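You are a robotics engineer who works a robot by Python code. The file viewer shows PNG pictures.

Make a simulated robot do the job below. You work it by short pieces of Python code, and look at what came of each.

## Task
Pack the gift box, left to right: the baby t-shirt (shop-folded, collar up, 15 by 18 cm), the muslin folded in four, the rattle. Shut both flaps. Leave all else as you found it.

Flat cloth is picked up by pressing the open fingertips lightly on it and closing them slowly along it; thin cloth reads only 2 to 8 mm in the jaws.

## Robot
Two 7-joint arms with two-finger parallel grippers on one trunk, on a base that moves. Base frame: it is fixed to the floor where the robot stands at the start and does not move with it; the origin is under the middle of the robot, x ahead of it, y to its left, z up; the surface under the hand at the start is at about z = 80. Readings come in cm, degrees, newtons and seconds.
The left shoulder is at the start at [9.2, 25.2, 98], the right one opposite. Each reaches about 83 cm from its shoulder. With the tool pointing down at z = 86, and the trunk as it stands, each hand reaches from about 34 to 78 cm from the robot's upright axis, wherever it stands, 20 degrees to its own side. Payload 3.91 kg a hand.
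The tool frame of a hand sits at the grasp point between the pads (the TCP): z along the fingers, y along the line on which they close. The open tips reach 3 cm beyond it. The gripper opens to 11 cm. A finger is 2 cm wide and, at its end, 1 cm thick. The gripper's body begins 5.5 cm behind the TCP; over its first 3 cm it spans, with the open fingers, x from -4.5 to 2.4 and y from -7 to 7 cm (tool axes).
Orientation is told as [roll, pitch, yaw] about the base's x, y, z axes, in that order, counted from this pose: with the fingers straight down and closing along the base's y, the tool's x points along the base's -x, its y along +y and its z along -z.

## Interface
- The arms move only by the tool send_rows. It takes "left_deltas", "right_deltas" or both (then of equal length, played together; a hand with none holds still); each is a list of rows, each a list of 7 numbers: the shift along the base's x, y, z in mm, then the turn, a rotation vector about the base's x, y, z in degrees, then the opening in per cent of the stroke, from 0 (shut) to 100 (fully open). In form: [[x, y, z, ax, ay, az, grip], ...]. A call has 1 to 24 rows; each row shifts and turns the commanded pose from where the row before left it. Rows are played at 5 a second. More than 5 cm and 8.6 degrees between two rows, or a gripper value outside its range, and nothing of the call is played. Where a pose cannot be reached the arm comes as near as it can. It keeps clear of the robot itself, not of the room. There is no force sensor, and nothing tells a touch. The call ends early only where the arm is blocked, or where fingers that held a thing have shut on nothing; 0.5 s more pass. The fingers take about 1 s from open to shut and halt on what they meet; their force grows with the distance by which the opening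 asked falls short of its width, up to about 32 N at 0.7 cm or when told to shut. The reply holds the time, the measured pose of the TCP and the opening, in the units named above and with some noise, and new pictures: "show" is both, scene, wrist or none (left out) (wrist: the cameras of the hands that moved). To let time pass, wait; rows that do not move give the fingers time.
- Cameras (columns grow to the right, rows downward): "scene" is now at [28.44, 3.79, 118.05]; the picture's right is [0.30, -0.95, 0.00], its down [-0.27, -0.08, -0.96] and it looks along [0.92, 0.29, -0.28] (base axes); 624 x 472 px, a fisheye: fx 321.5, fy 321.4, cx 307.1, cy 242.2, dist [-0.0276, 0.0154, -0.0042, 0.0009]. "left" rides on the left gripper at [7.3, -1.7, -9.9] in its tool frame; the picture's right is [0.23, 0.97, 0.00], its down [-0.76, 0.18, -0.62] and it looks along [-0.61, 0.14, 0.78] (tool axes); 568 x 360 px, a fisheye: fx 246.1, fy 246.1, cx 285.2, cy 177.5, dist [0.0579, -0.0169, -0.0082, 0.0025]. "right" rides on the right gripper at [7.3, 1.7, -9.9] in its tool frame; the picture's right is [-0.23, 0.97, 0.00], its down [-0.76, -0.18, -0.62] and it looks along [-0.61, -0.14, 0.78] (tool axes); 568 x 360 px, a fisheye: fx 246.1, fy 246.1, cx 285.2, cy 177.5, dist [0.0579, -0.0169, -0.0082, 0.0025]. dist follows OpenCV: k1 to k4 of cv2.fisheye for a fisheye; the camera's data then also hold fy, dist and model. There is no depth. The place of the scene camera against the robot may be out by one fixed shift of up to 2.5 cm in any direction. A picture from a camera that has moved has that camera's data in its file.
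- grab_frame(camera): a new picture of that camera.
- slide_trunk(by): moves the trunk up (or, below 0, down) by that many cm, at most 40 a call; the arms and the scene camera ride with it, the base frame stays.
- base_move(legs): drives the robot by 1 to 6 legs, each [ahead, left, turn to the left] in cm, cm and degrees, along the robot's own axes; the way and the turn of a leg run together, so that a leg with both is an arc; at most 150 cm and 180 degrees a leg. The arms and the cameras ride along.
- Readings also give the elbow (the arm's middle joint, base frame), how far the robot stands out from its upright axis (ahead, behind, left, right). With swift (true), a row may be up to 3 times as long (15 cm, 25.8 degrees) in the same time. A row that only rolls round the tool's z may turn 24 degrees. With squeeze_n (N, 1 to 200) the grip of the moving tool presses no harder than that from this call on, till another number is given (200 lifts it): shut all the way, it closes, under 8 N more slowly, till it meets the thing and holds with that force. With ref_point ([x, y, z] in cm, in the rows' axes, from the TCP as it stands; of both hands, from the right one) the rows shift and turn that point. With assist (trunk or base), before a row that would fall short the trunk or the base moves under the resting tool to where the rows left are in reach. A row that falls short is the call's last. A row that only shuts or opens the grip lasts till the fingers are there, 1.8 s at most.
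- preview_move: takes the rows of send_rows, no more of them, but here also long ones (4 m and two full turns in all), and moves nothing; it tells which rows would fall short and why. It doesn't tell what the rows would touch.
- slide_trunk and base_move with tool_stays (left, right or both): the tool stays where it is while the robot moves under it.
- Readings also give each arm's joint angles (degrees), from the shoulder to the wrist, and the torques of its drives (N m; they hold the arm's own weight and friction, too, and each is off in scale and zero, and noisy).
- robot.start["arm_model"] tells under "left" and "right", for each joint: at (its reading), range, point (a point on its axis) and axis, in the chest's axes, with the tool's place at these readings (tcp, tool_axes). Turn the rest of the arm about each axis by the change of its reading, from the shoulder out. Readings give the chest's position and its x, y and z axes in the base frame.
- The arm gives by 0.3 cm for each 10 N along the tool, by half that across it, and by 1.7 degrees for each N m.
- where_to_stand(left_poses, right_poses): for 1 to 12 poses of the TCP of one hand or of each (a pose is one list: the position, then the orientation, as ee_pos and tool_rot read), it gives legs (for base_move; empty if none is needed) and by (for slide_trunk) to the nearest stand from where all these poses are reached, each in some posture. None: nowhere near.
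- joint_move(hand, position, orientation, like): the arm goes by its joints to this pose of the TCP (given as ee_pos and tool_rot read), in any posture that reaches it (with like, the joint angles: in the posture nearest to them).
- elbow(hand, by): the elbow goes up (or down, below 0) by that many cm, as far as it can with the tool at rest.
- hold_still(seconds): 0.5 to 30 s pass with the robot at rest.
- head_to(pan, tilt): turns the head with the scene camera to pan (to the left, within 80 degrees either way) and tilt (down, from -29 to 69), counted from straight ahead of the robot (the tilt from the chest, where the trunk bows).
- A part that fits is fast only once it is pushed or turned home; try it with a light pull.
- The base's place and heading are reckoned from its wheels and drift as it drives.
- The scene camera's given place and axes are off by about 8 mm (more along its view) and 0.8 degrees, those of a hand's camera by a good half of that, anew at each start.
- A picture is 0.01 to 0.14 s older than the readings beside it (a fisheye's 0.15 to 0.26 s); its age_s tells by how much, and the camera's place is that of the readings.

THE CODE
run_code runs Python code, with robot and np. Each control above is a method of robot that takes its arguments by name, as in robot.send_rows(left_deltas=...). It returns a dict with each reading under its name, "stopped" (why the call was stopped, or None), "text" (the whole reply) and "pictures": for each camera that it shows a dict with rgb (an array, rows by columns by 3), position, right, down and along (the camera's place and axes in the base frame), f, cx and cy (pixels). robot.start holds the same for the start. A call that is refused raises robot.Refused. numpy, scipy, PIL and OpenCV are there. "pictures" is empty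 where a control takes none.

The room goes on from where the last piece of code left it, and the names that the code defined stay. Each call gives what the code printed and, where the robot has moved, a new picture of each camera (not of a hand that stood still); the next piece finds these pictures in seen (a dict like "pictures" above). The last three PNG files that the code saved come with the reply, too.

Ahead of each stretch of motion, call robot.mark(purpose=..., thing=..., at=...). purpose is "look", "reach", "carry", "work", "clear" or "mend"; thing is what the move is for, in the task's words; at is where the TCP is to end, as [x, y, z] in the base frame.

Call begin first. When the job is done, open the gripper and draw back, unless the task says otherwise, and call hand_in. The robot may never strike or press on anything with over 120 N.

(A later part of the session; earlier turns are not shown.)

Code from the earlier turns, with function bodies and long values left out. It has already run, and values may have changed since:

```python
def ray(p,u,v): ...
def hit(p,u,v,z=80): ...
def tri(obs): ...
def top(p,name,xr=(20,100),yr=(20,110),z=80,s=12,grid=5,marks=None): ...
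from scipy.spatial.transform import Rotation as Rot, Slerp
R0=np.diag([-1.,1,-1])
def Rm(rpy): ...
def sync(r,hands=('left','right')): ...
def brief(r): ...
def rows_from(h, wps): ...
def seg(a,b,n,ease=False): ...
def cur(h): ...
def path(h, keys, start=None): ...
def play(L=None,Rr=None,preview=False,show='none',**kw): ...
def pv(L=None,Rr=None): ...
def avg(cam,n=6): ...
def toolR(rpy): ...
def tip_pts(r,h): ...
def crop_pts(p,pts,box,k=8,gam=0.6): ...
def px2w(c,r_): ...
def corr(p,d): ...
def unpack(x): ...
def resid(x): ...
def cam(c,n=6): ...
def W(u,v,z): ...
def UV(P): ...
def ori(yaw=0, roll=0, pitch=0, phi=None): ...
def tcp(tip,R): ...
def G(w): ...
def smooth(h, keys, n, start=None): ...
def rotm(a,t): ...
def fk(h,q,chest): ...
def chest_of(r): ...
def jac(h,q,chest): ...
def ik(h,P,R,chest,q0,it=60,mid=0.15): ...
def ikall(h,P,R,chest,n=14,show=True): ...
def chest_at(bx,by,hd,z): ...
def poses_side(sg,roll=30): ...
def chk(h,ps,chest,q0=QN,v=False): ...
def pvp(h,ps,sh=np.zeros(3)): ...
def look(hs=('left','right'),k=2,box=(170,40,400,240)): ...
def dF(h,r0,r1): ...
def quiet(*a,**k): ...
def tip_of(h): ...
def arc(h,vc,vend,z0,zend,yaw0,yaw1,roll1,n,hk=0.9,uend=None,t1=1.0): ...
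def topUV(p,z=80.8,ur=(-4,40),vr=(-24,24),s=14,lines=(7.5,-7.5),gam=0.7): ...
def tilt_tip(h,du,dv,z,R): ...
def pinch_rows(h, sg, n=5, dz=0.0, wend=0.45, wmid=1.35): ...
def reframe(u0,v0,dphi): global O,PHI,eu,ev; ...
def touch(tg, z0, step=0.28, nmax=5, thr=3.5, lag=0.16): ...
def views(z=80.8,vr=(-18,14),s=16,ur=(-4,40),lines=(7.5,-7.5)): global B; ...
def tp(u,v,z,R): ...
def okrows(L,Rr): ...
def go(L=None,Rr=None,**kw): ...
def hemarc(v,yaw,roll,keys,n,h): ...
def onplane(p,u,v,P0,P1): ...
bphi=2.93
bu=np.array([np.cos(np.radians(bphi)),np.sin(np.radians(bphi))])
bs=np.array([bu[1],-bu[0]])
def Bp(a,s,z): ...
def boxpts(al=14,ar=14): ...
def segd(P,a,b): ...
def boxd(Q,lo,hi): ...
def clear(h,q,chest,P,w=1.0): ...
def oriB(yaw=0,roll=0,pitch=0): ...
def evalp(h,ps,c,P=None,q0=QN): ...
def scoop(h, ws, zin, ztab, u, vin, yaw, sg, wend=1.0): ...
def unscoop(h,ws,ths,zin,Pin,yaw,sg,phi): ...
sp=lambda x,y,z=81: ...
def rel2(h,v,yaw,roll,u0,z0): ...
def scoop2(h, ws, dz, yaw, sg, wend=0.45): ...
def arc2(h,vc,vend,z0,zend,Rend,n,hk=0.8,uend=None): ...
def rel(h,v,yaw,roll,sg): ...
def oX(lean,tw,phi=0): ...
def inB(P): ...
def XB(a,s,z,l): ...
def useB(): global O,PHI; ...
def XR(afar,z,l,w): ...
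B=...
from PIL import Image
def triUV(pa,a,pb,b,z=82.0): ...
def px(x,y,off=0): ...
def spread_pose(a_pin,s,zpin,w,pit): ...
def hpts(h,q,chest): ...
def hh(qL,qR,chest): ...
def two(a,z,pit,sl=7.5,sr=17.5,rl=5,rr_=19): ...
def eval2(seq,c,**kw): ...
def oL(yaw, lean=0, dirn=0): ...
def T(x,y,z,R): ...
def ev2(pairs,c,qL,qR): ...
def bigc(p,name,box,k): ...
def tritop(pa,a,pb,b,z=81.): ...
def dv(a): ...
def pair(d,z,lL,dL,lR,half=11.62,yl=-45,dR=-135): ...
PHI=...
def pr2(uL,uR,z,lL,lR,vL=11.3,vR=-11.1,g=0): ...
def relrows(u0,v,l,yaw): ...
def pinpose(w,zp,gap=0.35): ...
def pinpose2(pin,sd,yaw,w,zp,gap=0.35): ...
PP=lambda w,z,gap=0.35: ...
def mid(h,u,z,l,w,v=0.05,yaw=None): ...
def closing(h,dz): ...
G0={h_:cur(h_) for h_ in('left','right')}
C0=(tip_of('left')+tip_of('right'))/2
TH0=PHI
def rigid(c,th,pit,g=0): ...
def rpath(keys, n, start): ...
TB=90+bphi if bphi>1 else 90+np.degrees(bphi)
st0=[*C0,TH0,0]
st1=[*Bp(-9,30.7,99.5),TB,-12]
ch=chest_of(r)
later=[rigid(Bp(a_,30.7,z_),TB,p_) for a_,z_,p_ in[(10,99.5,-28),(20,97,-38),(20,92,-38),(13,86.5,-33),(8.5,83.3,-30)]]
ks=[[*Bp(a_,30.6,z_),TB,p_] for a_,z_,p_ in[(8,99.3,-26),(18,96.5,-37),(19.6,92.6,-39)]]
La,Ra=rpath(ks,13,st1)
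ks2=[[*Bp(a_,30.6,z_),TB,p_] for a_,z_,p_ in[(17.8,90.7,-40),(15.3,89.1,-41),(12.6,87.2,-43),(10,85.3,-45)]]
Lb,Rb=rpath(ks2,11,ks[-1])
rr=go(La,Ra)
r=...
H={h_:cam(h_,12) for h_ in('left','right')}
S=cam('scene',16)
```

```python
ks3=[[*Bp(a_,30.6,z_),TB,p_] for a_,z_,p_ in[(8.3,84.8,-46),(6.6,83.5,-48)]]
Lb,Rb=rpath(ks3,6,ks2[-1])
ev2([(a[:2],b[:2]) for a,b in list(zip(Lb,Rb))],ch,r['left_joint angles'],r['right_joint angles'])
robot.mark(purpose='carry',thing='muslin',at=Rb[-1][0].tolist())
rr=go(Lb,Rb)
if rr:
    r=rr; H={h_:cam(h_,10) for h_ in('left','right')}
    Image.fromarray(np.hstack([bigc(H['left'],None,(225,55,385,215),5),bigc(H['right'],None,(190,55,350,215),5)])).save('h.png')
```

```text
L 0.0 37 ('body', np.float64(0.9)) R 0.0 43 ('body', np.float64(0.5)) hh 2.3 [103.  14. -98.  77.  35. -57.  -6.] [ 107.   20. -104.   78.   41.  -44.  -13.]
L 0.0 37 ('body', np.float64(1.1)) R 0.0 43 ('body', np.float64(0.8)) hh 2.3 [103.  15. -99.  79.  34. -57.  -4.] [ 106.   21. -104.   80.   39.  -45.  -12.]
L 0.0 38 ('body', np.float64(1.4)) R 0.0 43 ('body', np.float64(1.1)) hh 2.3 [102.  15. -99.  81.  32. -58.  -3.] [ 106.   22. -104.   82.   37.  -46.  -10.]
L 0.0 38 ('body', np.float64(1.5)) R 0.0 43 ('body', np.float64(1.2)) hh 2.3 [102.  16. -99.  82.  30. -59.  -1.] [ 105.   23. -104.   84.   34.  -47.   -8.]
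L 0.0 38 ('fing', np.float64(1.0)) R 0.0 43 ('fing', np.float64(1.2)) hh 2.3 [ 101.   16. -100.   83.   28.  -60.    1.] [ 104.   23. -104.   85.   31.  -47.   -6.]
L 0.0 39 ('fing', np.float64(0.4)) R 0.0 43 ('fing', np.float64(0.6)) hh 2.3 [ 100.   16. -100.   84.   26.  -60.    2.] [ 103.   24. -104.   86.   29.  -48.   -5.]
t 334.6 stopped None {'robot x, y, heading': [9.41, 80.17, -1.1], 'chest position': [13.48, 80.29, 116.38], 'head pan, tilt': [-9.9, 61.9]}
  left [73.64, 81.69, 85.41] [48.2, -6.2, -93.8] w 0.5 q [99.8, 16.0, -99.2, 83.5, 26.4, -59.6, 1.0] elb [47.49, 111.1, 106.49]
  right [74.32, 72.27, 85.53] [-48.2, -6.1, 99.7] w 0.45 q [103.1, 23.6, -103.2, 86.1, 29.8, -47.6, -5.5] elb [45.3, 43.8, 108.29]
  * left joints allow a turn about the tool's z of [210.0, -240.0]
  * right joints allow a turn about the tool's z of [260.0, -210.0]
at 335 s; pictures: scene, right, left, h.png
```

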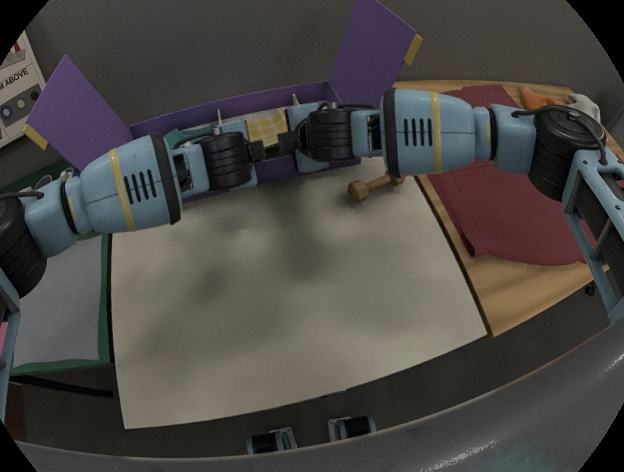

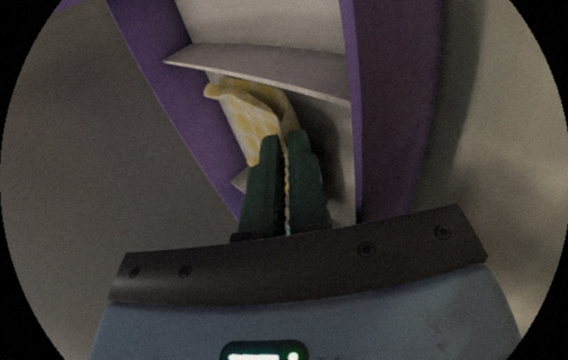

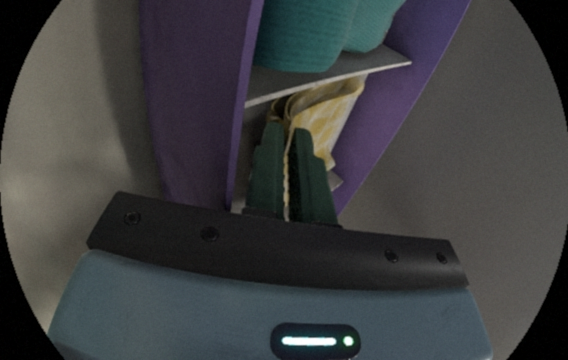

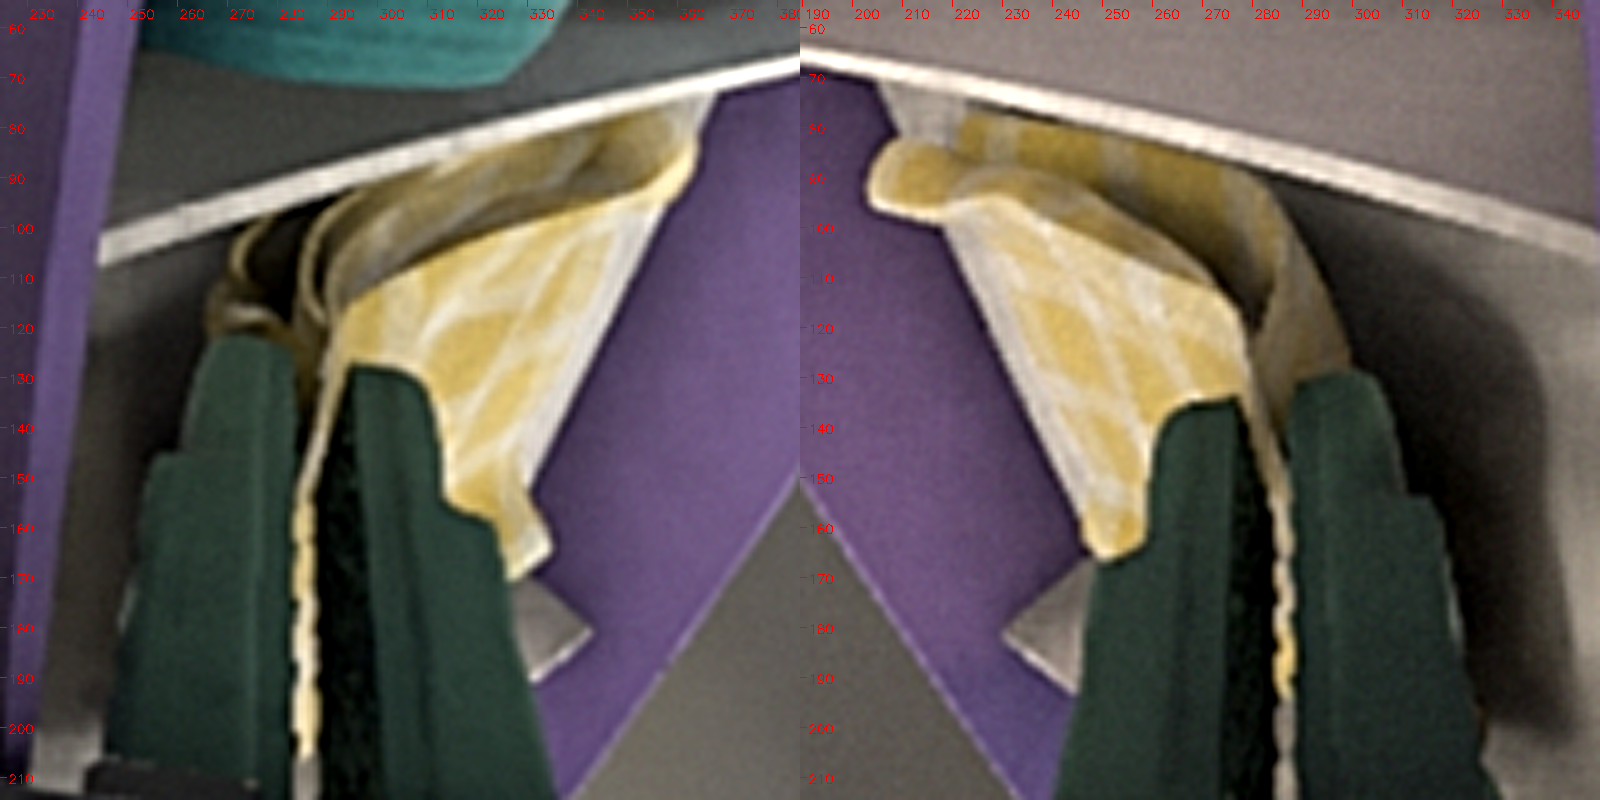

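```python
def release(h):
    p_,R_,_=cur(h); n_=R_.apply([0,1,0]); n_=n_ if n_[2]>0 else -n_; ax_=R_.apply([0,0,1.])
    out=[(p_+n_*0.55,R_,G(1.5)),(p_+n_*0.8,R_,G(2.0)),(p_+n_*0.82,R_,G(2.0)),(p_+n_*0.9+ax_*1.2,R_,G(2.0)),(p_+n_*1.0+ax_*2.8,R_,G(2.0)),(p_+n_*1.5+ax_*4.4,R_,G(2.0))]
    R2_=Rot.from_rotvec(np.radians(22)*np.r_[dv(TB),0])*R_
    out+=smooth(h,[(out[-1][0]+[2.0,0,7],R2_,G(2.0))],4,start=out[-1]); return out
La,Ra=release('left'),release('right')
ev2([(a[:2],b[:2]) for a,b in list(zip(La,Ra))[1::2]],ch,r['left_joint angles'],r['right_joint angles'])
robot.mark(purpose='clear',thing='muslin',at=Ra[-1][0].tolist())
rr=go(La,Ra)
if rr:
    r=rr; views(z=80.9,vr=(-44,-18),ur=(-2,24),s=22,lines=(-21.8,-39.7))
    Image.fromarray(np.hstack([bigc(B[h_],None,(130,0,450,230),3) for h_ in('left','right')])).save('h.png')
```

```text
L 0.0 39 ('fing', np.float64(1.2)) R 0.0 43 ('body', np.float64(1.3)) hh 2.3 [101.  16. -99.  83.  27. -60.   0.] [ 104.   23. -103.   85.   31.  -47.   -6.]
L 0.0 40 ('fing', np.float64(1.3)) R 0.0 44 ('fing', np.float64(1.5)) hh 2.7 [101.  17. -99.  86.  27. -62.   1.] [ 105.   25. -103.   89.   31.  -49.   -6.]
L 0.0 42 ('fing', np.float64(1.9)) R 0.0 44 ('fing', np.float64(2.1)) hh 3.7 [103.  20. -98.  94.  29. -66.   2.] [ 107.   28. -102.   96.   32.  -53.   -5.]
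L 0.0 41 ('fing', np.float64(4.6)) R 0.0 44 ('cam', np.float64(4.4)) hh 3.7 [109.  19. -94.  88.  49. -67.  -9.] [ 115.   26. -103.   90.   57.  -53.  -18.]
L 0.0 39 ('fing', np.float64(7.6)) R 0.0 44 ('cam', np.float64(4.9)) hh 3.7 [113.  16. -91.  79.  67. -70. -21.] [ 120.   22. -102.   80.   79.  -59.  -33.]
t 337.1 stopped None {'robot x, y, heading': [9.41, 80.17, -1.1], 'chest position': [13.44, 80.29, 116.45], 'head pan, tilt': [-9.9, 61.9]}
  left [73.33, 82.19, 96.38] [26.2, -8.0, -91.3] w 2.0 q [111.5, 15.9, -89.0, 78.4, 66.1, -71.1, -22.1] elb [48.7, 111.0, 113.7]
  right [74.15, 71.45, 96.5] [-26.0, -8.0, 96.9] w 2.05 q [117.6, 22.1, -98.1, 79.3, 77.4, -61.2, -34.4] elb [46.4, 44.59, 116.71]
  * left joints allow a turn about the tool's z of [150.0, -240.0]
  * right joints allow a turn about the tool's z of [210.0, -140.0]
at 337 s; pictures: scene, right, left, a.png, h.png
```

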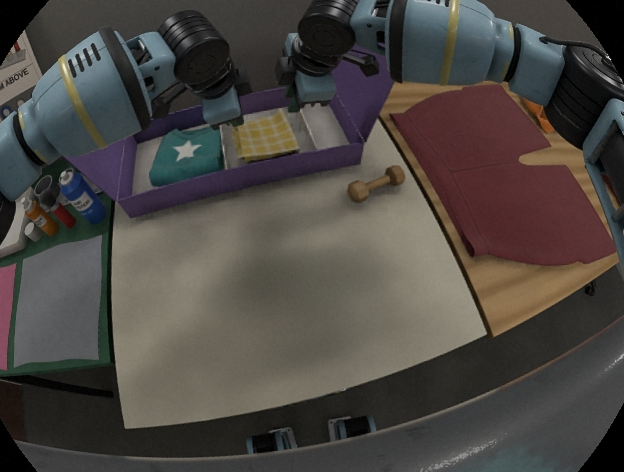

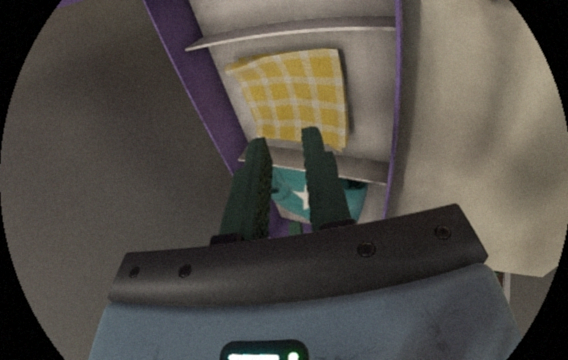

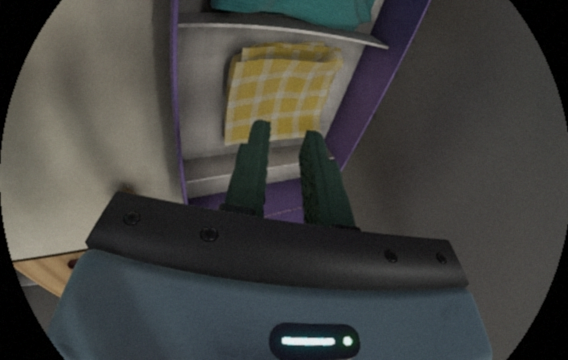

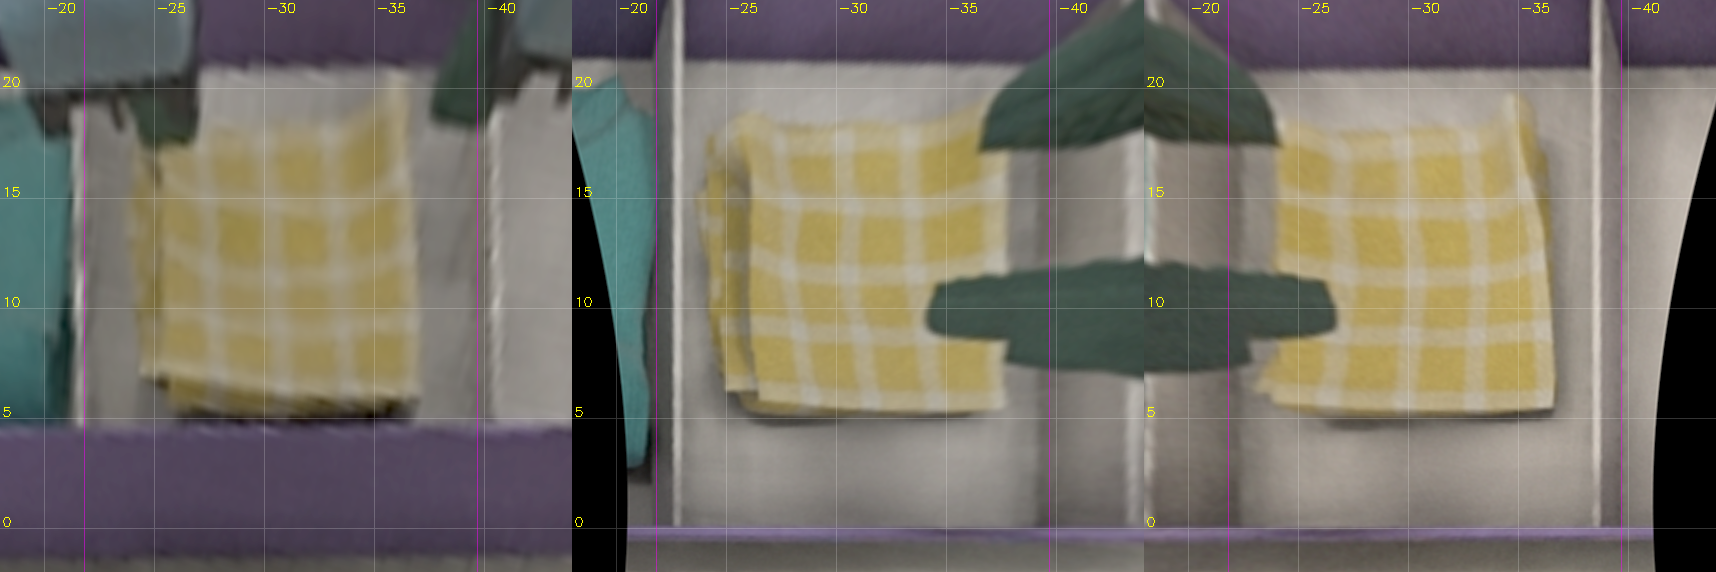

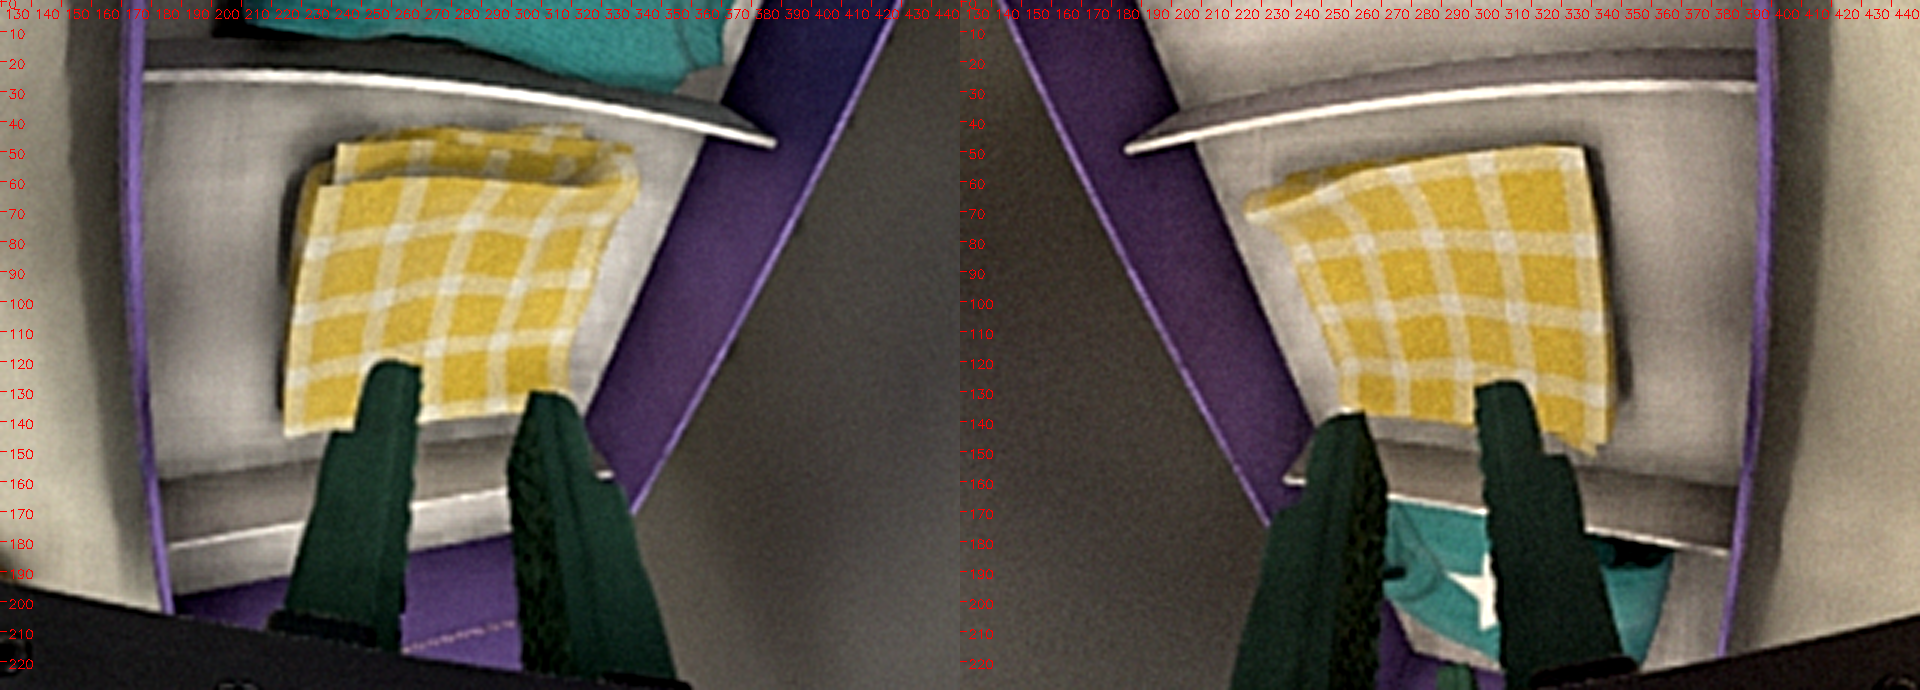

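```python
Lc=cam('left',12); Rc=cam('right',12); S=cam('scene',16)
Image.fromarray(np.hstack([bigc(Lc,None,(205,30,345,155),6),bigc(Rc,None,(210,35,350,160),6)])).save('h.png')
bigc(S,'s.png',(215,95,315,170),10)
for nm_,a,b in[('nearR',(215,144),(331,49)),('nearL top',(226,61),(340,145)),('nearL 2nd',(232,47),(335,151)),('x11',(253,75),(311,125)),('x22',(272,94),(287,102)),('x33',(290,113),(259,81)),('x13',(242,118),(304,79)),('x31',(302,72),(270,123))]:
    X_,e_=tri([(Lc,*a),(Rc,*b)]); print(nm_,inB(X_),e_)
```

```text
nearR [ 5.  36.8 81.6] [0.87 0.87]
nearL top [ 5.1 25.8 82.5] [0.68 0.68]
nearL 2nd [ 5.7 24.5 82.3] [0.83 0.83]
x11 [ 8.4 27.8 81.7] [0.85 0.85]
x22 [11.2 30.5 81.2] [0.75 0.75]
x33 [14.2 33.4 81.2] [0.64 0.64]
x13 [ 8.2 33.6 81.4] [0.98 0.98]
x31 [14.2 27.5 81.4] [0.79 0.79]
at 337 s; pictures: h.png, s.png
```

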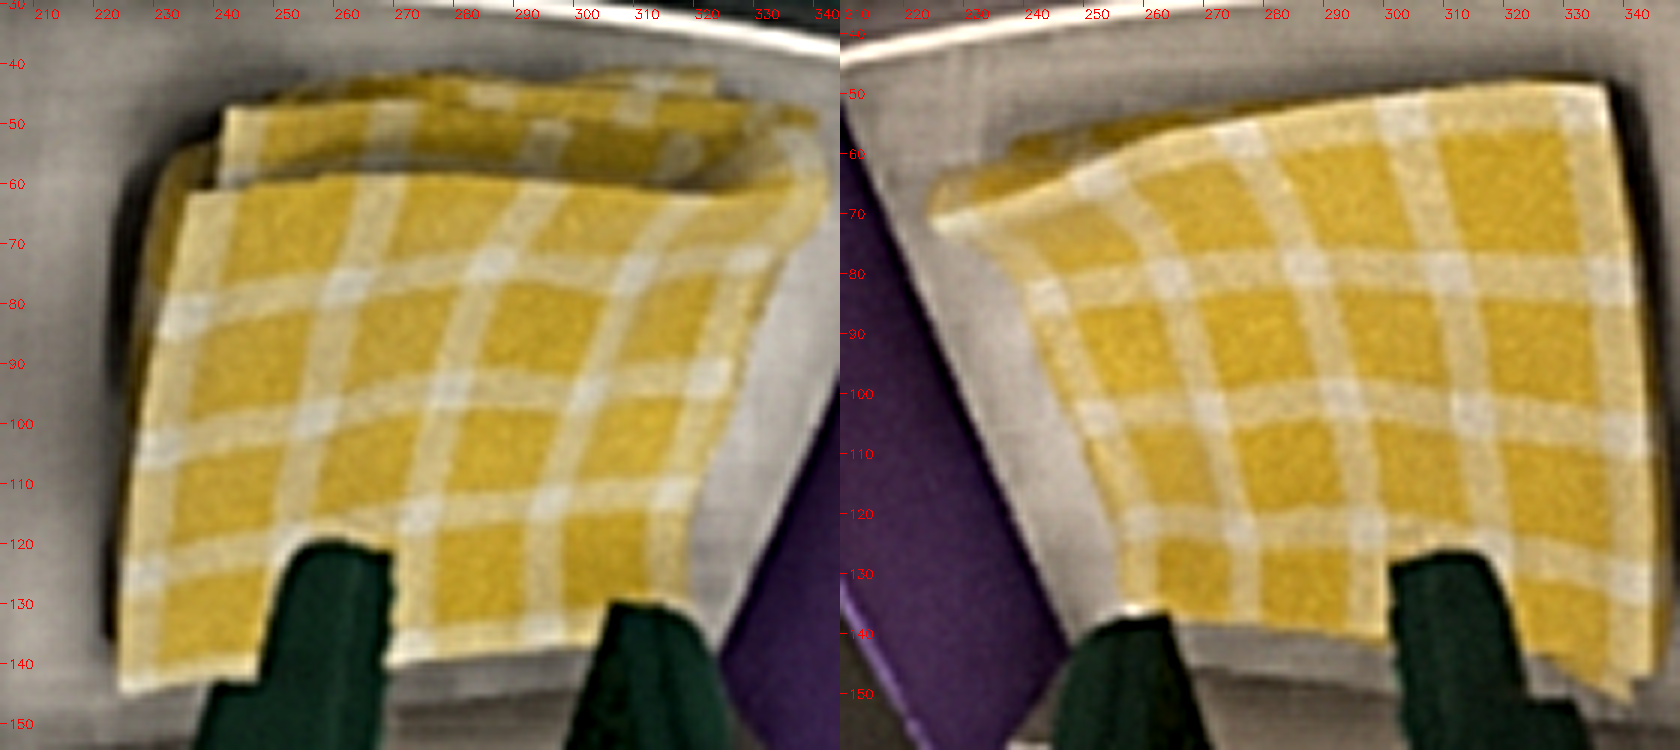

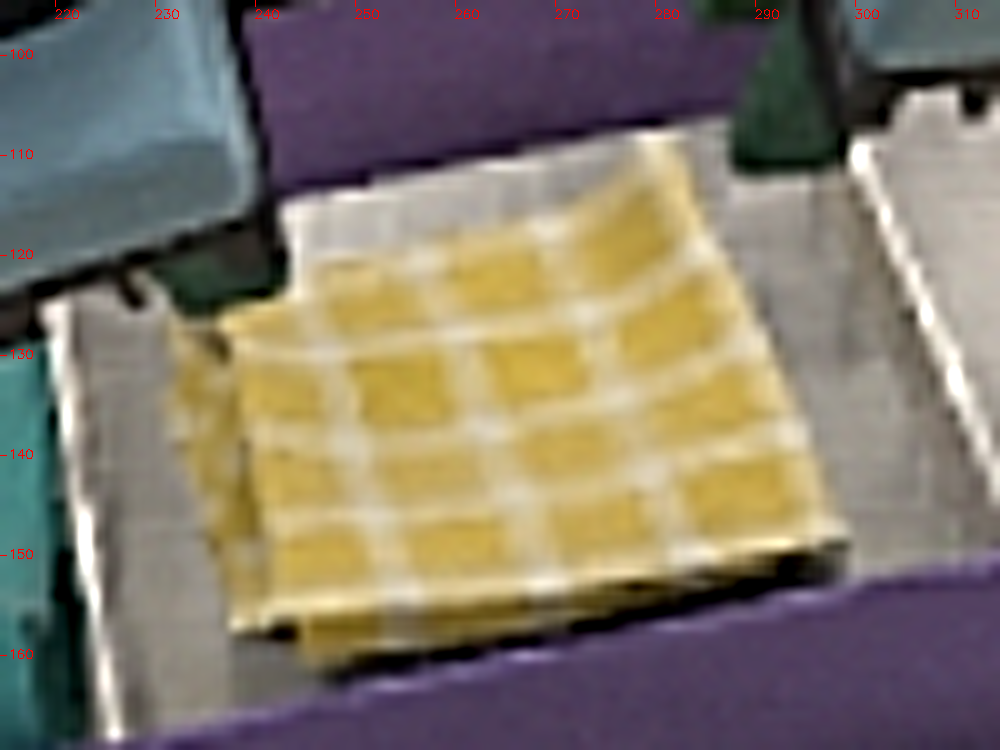

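```python
Rt_=cur('left')[1].as_matrix()@R0; Tp=cur('left')[0]
for u_ in[(117,191),(449,238),(88,246),(467,288)]:
    d_=Rt_.T@ray(Lc,*u_); o_=Rt_.T@(np.array(Lc['position'])-Tp); print(u_,(o_+d_*(2.4-o_[0])/d_[0]).round(1))
bigc(S,'s.png',(335,150,420,215),11)
for u_ in[(358.5,190.5),(394.5,176)]: print(hit(S,*u_,82.1).round(2))
Image.fromarray(np.hstack([bigc(S,None,(10,105,70,165),10),bigc(S,None,(380,20,440,80),10)])).save('h.png')
```

```text
(117, 191) [ 2.4 -5.2 -5.4]
(449, 238) [ 2.4  5.5 -5.2]
(88, 246) [ 2.4 -5.1 -7.3]
(467, 288) [ 2.4  5.2 -7.3]
[61.89 62.26 82.1 ]
[64.04 54.2  82.1 ]
at 337 s; pictures: s.png, h.png
```

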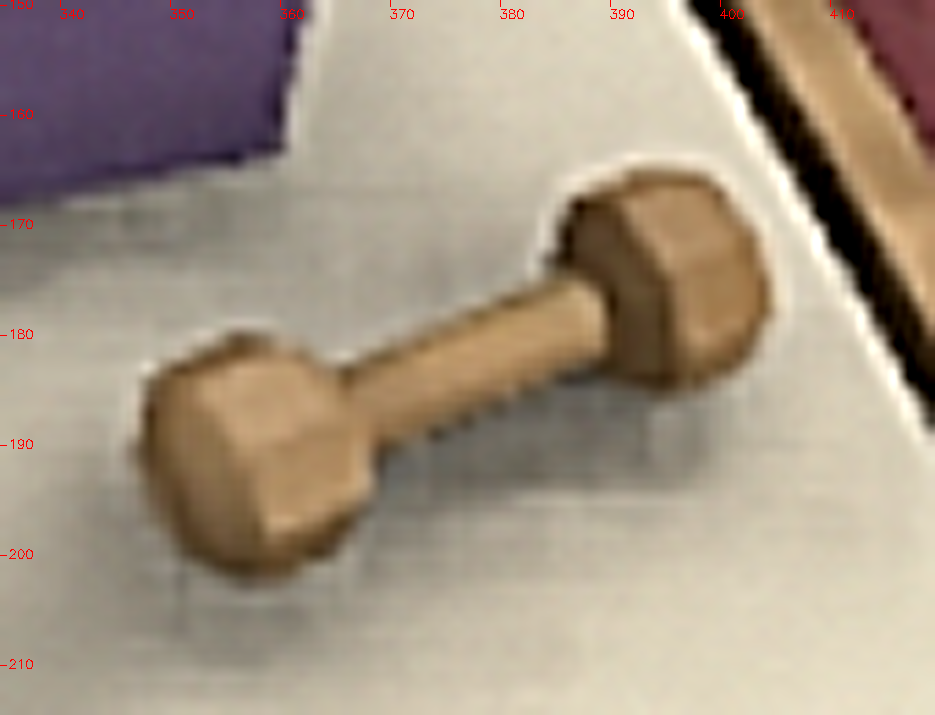

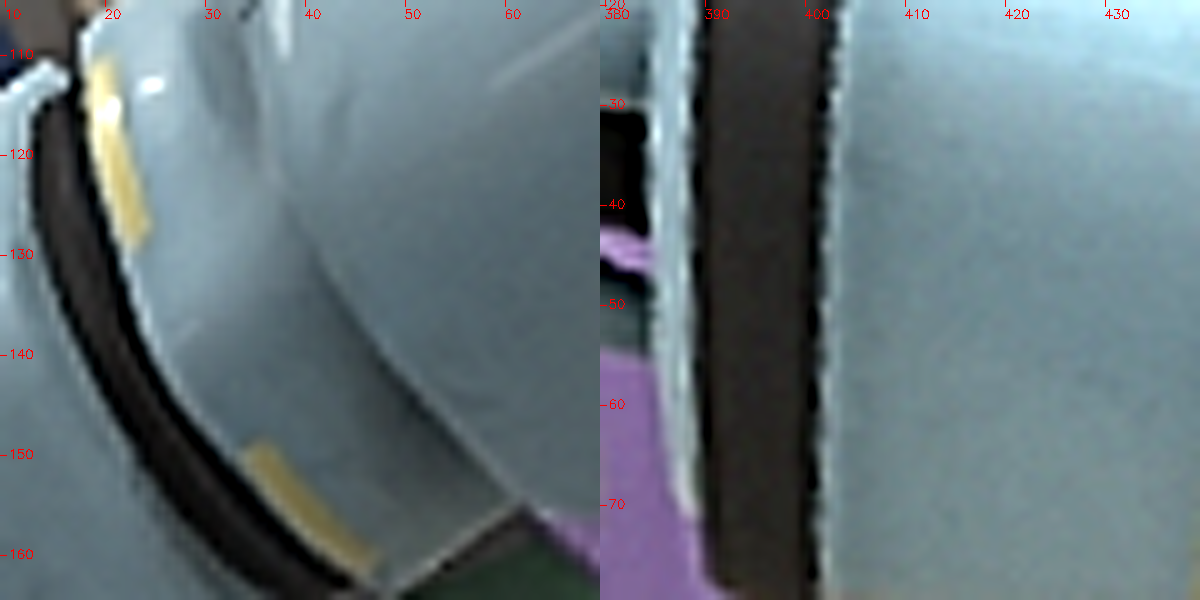

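```python
def clear(h,q,chest,P,w=1.0):
    T_,Rt,pts,_=fk(h,q,chest); Q=(P-T_)@Rt; sy=-1.7 if h=='left' else 1.7; hw=max(5.8,w/2+1.8)
    d=dict(up=segd(P,pts[1],pts[3]).min()-7,fore=segd(P,pts[3],pts[5]).min()-6,wrist=segd(P,pts[5],T_-11*Rt[:,2]).min()-4.8,
           body=boxd(Q,(-4.5,-hw,-11),(2.4,hw,-5.3)).min(),cam=segd(Q,np.array([7.8,sy,-10.5]),np.array([3,0,-14.])).min()-2.2,fing=boxd(Q,(-1,-w/2-1.5,-5.5),(1,w/2+1.5,3)).min())
    k=min(d,key=d.get); return k,float(round(d[k],1))
def ev1(h,ps,q,P=None,w=1.0):
    P=boxpts() if P is None else P; c=chest_of(r)
    for p_ in ps:
        q,e,a,m=ik(h,p_[0],p_[1],c,q); print(h[0],round(e,1),int(m),clear(h,q,c,P,w if len(p_)<3 else p_[2]*.11),q.round())
    return q
Rbx=ori(0,-12,-18); Rtb=Rot.from_euler('z',102,degrees=True)*Rbx
RC=np.array([62.97,58.2,82.1])
def hold(c,R_,D=1.0): return np.asarray(c,float)+R_.apply([0,0,3.-D])
A3=np.r_[bu,0]; S3_=np.r_[bs,0]; Z3=np.array([0,0,1.])
def flap_pose(h,phi,a=0.0,l=20.7,p=30,off=0.0,s0=None,z0=86.1,yaw=0):
    sg=1 if h=='left' else -1; s0=(0 if h=='left' else 48.3) if s0 is None else s0
    c,s=np.cos(np.radians(phi)),np.sin(np.radians(phi)); e=sg*c*S3_+s*Z3; n=-sg*s*S3_+c*Z3
    f=np.cos(np.radians(p))*(np.cos(np.radians(yaw))*A3+sg*np.sin(np.radians(yaw))*S3_)-np.sin(np.radians(p))*Z3
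    y=n-(n@f)*f; y/=np.linalg.norm(y); y=y*sg; x=np.cross(y,f)
    R_=Rot.from_matrix(np.c_[x,y,f]@np.linalg.inv(R0))
    tip=Bp(a,s0,z0)+l*e+off*n; return tcp(tip,R_),R_
print(flap_pose('left',104)[1].as_matrix()@R0)
q_=ev1('right',[T(62,69,95,oL(98,15,-150)),(hold(RC+[0,0,6],Rtb),Rtb,G(3.5)),(hold(RC,Rtb),Rtb,G(3.5)),(hold(RC+[-3,3,9],Rtb),Rtb,G(1.6)),(hold(Bp(-6,42,92),Rbx),Rbx,G(1.6)),(hold(Bp(9,43.6,90),Rbx),Rbx,G(1.6)),(hold(Bp(9,43.6,82.4),Rbx),Rbx,G(1.6))],r['right_joint angles'])
P0=boxpts(-90,-90)
ev1('right',[flap_pose('right',104,-6,p=35)]+[flap_pose('right',ph,p=p_) for ph,p_ in[(104,35),(80,33),(55,30),(30,30),(0,30)]],q_,P0)
ev1('left',[flap_pose('left',104,-6,p=38)]+[flap_pose('left',ph,p=p_) for ph,p_ in[(104,35),(80,33),(55,30),(30,30),(0,30)]],r['left_joint angles'],P0)
```

```text
[[-0.48 -0.16  0.86]
 [-0.24  0.97  0.04]
 [-0.85 -0.18 -0.5 ]]
r 0.0 39 ('cam', 10.2) [122.  34. -98. 105.  85. -73. -27.]
r 0.0 45 ('body', 1.8) [111.  50. -98.  98.  95. -60. -59.]
r 0.0 47 ('body', 2.2) [ 105.   48. -100.   94.   92.  -54.  -61.]
r 0.0 37 ('body', 4.7) [114.  51. -97. 107.  93. -62. -50.]
r 0.0 28 ('fing', 6.5) [ 117.   28. -100.  101.   69.  -86.   73.]
r 0.0 34 ('fing', 3.0) [113.  12. -99.  54.  73. -76.  45.]
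r 0.0 31 ('fing', 1.1) [ 106.    9. -101.   48.   70.  -69.   44.]
r 0.0 13 ('fing', 20.5) [126.  64. -96. 131.  44. -68.  85.]
r 0.0 25 ('fing', 19.8) [125.  57. -97. 118.  46. -62.  81.]
r 0.0 25 ('fing', 19.3) [ 128.   44. -100.  119.   41.  -70.   75.]
r 0.0 27 ('fing', 15.3) [ 127.   29. -107.  116.   33.  -75.   66.]
r 0.0 31 ('fing', 8.5) [ 125.   15. -116.  109.   29.  -75.   54.]
r 0.0 26 ('fing', 0.0) [ 113.    8. -120.   98.   19.  -74.   26.]
l 0.0 7 ('fing', 20.5) [103.  75. -68. 136.  48. -77.  78.]
l 0.0 18 ('fing', 19.8) [102.  69. -69. 126.  43. -72.  75.]
l 0.0 17 ('fing', 19.3) [106.  55. -74. 127.  36. -83.  65.]
l 0.0 20 ('fing', 15.3) [109.  41. -86. 124.  26. -88.  55.]
l 0.0 27 ('fing', 8.5) [110.  30. -99. 116.  21. -87.  42.]
l 0.0 31 ('fing', 0.0) [ 108.   20. -115.  105.   15.  -82.   23.]
at 337 s; pictures: none, as the robot has not moved
```

```python
Ra=smooth('right',[(*T(62.5,68,94.5,oL(98,15,-150)),G(3.5)),(hold(RC+[-0.7,-1.3,5],Rtb),Rtb,G(3.5))],14)
kl=flap_pose('left',104,-5.5,p=38)
La=smooth('left',[(*T(62,91,100,oL(-55,35,175)),G(2.5)),(*kl,G(3))],17)
ev1('right',Ra[1::2],r['right_joint angles']); ev1('left',La[::2],r['left_joint angles'])
robot.mark(purpose='reach',thing='rattle',at=hold(RC,Rtb).tolist())
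rr=go(La,Ra)
if rr:
    r=rr; S=cam('scene',8); Lc=cam('left',8); Rc=cam('right',8)
    Image.fromarray(np.hstack([bigc(Lc,None,(130,0,450,250),3),bigc(Rc,None,(130,0,450,250),3)])).save('h.png')
    Image.fromarray(np.hstack([top(p_,None,(55,72),(49,68),82.1,35) for p_ in(S,Rc)])).save('a.png')
```

```text
r 0.0 48 ('cam', 6.0) [119.  26. -98.  89.  78. -64. -30.]
r 0.0 44 ('cam', 8.1) [121.  30. -99.  99.  80. -68. -26.]
r 0.0 39 ('cam', 9.5) [122.  34. -99. 105.  83. -71. -26.]
r 0.0 39 ('cam', 8.3) [121.  38. -98. 105.  87. -70. -33.]
r 0.0 39 ('body', 5.2) [117.  44. -98. 104.  89. -66. -41.]
r 0.0 41 ('body', 2.3) [113.  49. -98. 102.  91. -62. -51.]
r 0.0 45 ('body', 3.0) [110.  52. -98.  99.  95. -59. -61.]
l 0.0 41 ('fing', 7.4) [112.  20. -89.  87.  64. -73. -13.]
l 0.0 35 ('fing', 10.1) [113.  27. -88. 104.  61. -79.   5.]
l 0.0 25 ('fing', 14.1) [115.  34. -87. 118.  59. -86.  24.]
l 0.0 19 ('body', 15.4) [117.  41. -86. 125.  57. -86.  37.]
l 0.0 14 ('fing', 12.0) [115.  49. -83. 129.  55. -85.  47.]
l 0.0 11 ('fing', 8.5) [114.  57. -80. 133.  53. -83.  56.]
l 0.0 9 ('fing', 5.5) [112.  64. -78. 135.  51. -81.  65.]
l 0.0 8 ('fing', 4.1) [111.  70. -76. 135.  50. -78.  73.]
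l 0.0 8 ('fing', 3.9) [109.  75. -75. 135.  48. -76.  79.]
t 341.0 stopped None {'robot x, y, heading': [9.41, 80.17, -1.1], 'chest position': [13.44, 80.29, 116.41], 'head pan, tilt': [-9.9, 61.9]}
  left [59.87, 111.93, 107.92] [-13.8, -50.8, 20.5] w 2.9 q [102.8, 74.4, -67.9, 135.4, 47.9, -76.9, 77.6] elb [28.11, 136.49, 114.21]
  right [62.04, 56.19, 88.96] [-11.8, -17.9, 104.9] w 3.35 q [109.6, 52.3, -98.0, 98.8, 95.0, -59.3, -60.7] elb [36.8, 30.1, 113.0]
  * left joints allow a turn about the tool's z of [250.0, -100.0]
  * right joints allow a turn about the tool's z of [230.0, -110.0]
at 341 s; pictures: scene, right, left, h.png, a.png
```

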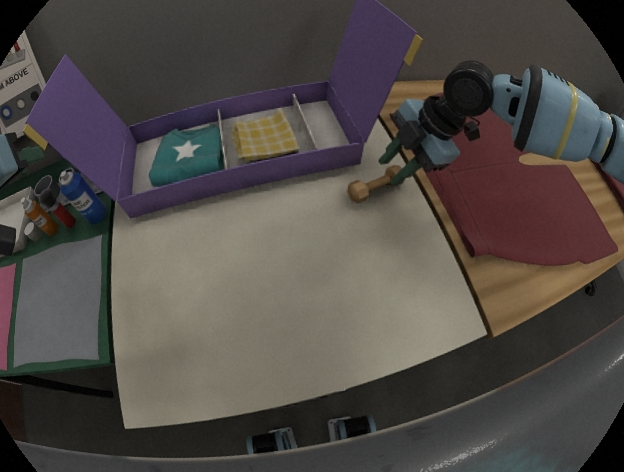

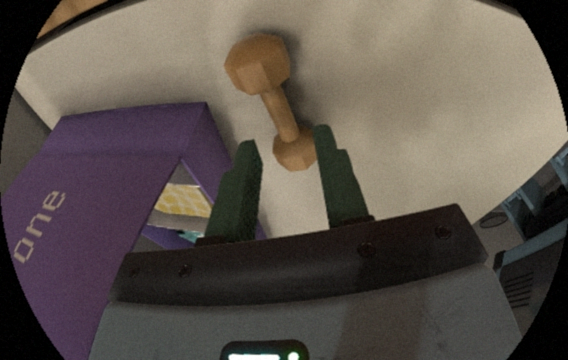

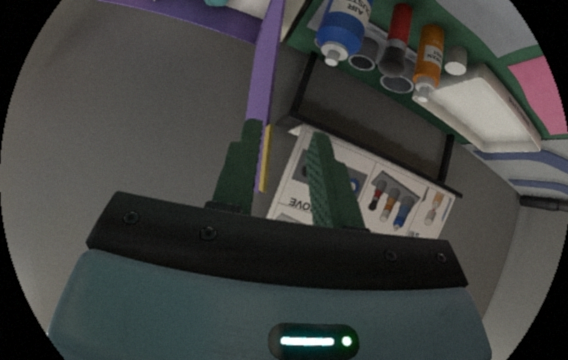

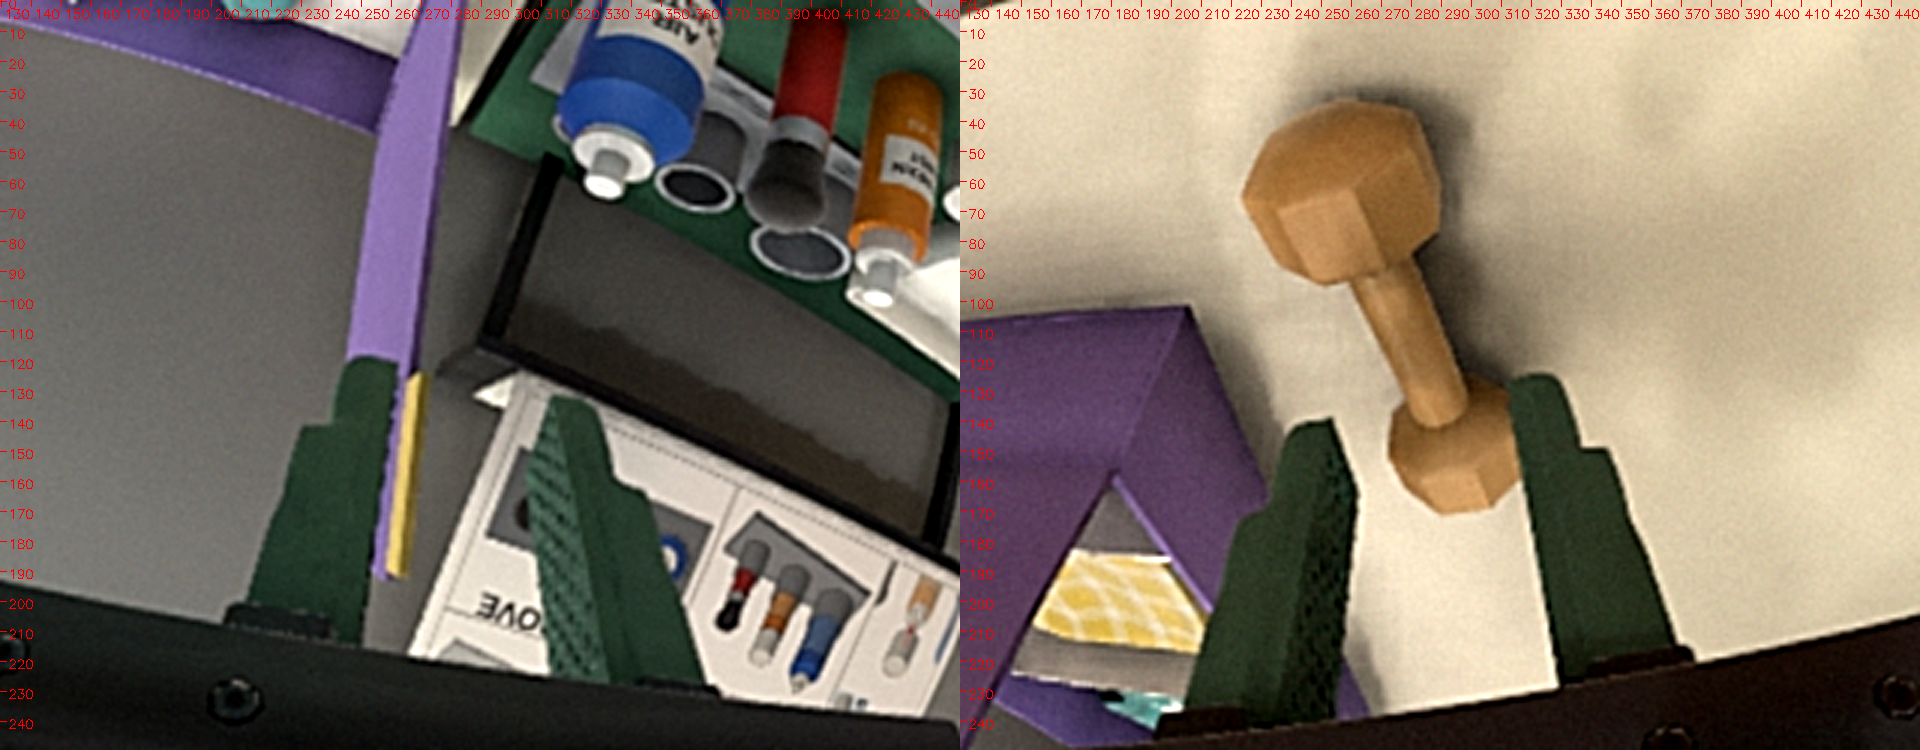

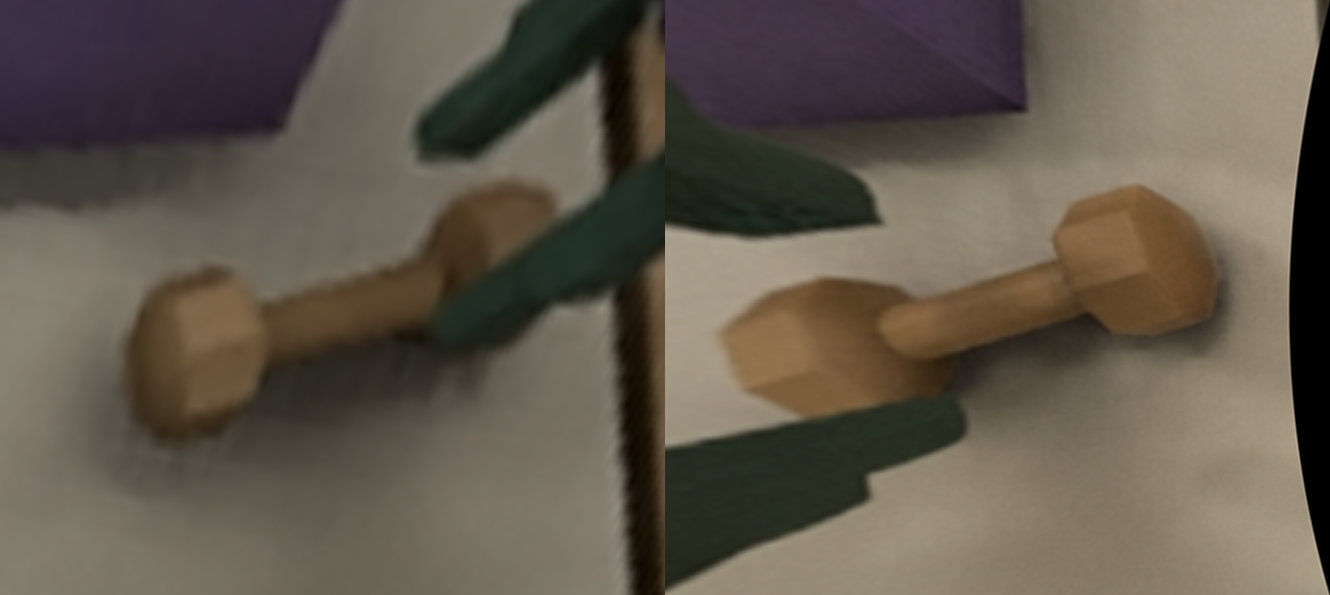

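```python
RC=np.array([63.25,58.7,82.1]); Rtb=Rot.from_euler('z',104,degrees=True)*Rbx
g_=hold(RC,Rtb,1.0)
Ra=smooth('right',[(g_+[-0.35,-0.7,2.6],Rtb,G(3.4)),(g_,Rtb,G(3.4))],6)
ev1('right',Ra[1::2],r['right_joint angles'])
robot.mark(purpose='reach',thing='rattle',at=g_.tolist())
rr=go(None,Ra)
if rr:
    H1=bigc(cam('right',3),None,(150,0,420,230),3)
    r=play(None,[(g_,Rtb,0)],squeeze_n=20)
    robot.mark(purpose='carry',thing='rattle',at=hold(Bp(9,43.6,82.4),Rbx).tolist())
    r=play(None,smooth('right',[(g_+[-1.2,0.5,4],Rtb,0)],4))
    Image.fromarray(np.hstack([H1,bigc(cam('right',3),None,(150,0,420,230),3)])).save('h.png')
```

```text
r 0.0 47 ('body', 2.2) [108.  50. -98.  97.  95. -58. -62.]
r 0.0 48 ('body', 1.8) [106.  48. -99.  95.  94. -56. -63.]
r 0.0 47 ('body', 1.7) [105.  47. -99.  93.  93. -55. -64.]
t 342.6 stopped None {'robot x, y, heading': [9.41, 80.17, -1.1], 'chest position': [13.46, 80.28, 116.41], 'head pan, tilt': [-9.9, 61.9]}
  left [59.89, 111.92, 107.92] [-13.8, -50.8, 20.5] w 2.9 q [102.7, 74.4, -67.9, 135.4, 47.9, -76.9, 77.6] elb [28.11, 136.49, 114.21]
  right [63.04, 58.03, 83.94] [-11.8, -17.9, 107.0] w 3.35 q [105.2, 47.0, -100.0, 93.0, 93.5, -54.6, -63.8] elb [38.6, 32.2, 110.79]
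  * right joints allow a turn about the tool's z of [250.0, -100.0]
t 343.9 stopped None {'robot x, y, heading': [9.41, 80.17, -1.1], 'chest position': [13.45, 80.28, 116.41], 'head pan, tilt': [-9.9, 61.9]}
  left [59.89, 111.92, 107.92] [-13.8, -50.8, 20.5] w 2.9 q [102.7, 74.4, -67.9, 135.4, 47.9, -76.9, 77.6] elb [28.11, 136.49, 114.21]
  right [63.04, 58.02, 83.94] [-11.9, -17.9, 107.0] w 1.48 q [105.1, 47.0, -99.9, 93.0, 93.5, -54.5, -63.8] elb [38.6, 32.2, 110.79]
  * right joints allow a turn about the tool's z of [250.0, -100.0]
t 345.1 stopped None {'robot x, y, heading': [9.41, 80.17, -1.1], 'chest position': [13.45, 80.28, 116.41], 'head pan, tilt': [-9.9, 61.9]}
  left [59.88, 111.92, 107.92] [-13.8, -50.8, 20.5] w 2.9 q [102.7, 74.4, -67.9, 135.4, 47.9, -76.9, 77.6] elb [28.11, 136.49, 114.21]
  right [61.78, 58.52, 88.0] [-11.9, -17.9, 107.0] w 1.48 q [108.5, 49.5, -98.2, 99.0, 93.5, -58.4, -59.7] elb [37.89, 31.19, 112.48]
  * right joints allow a turn about the tool's z of [230.0, -110.0]
at 345 s; pictures: scene, right, h.png
```

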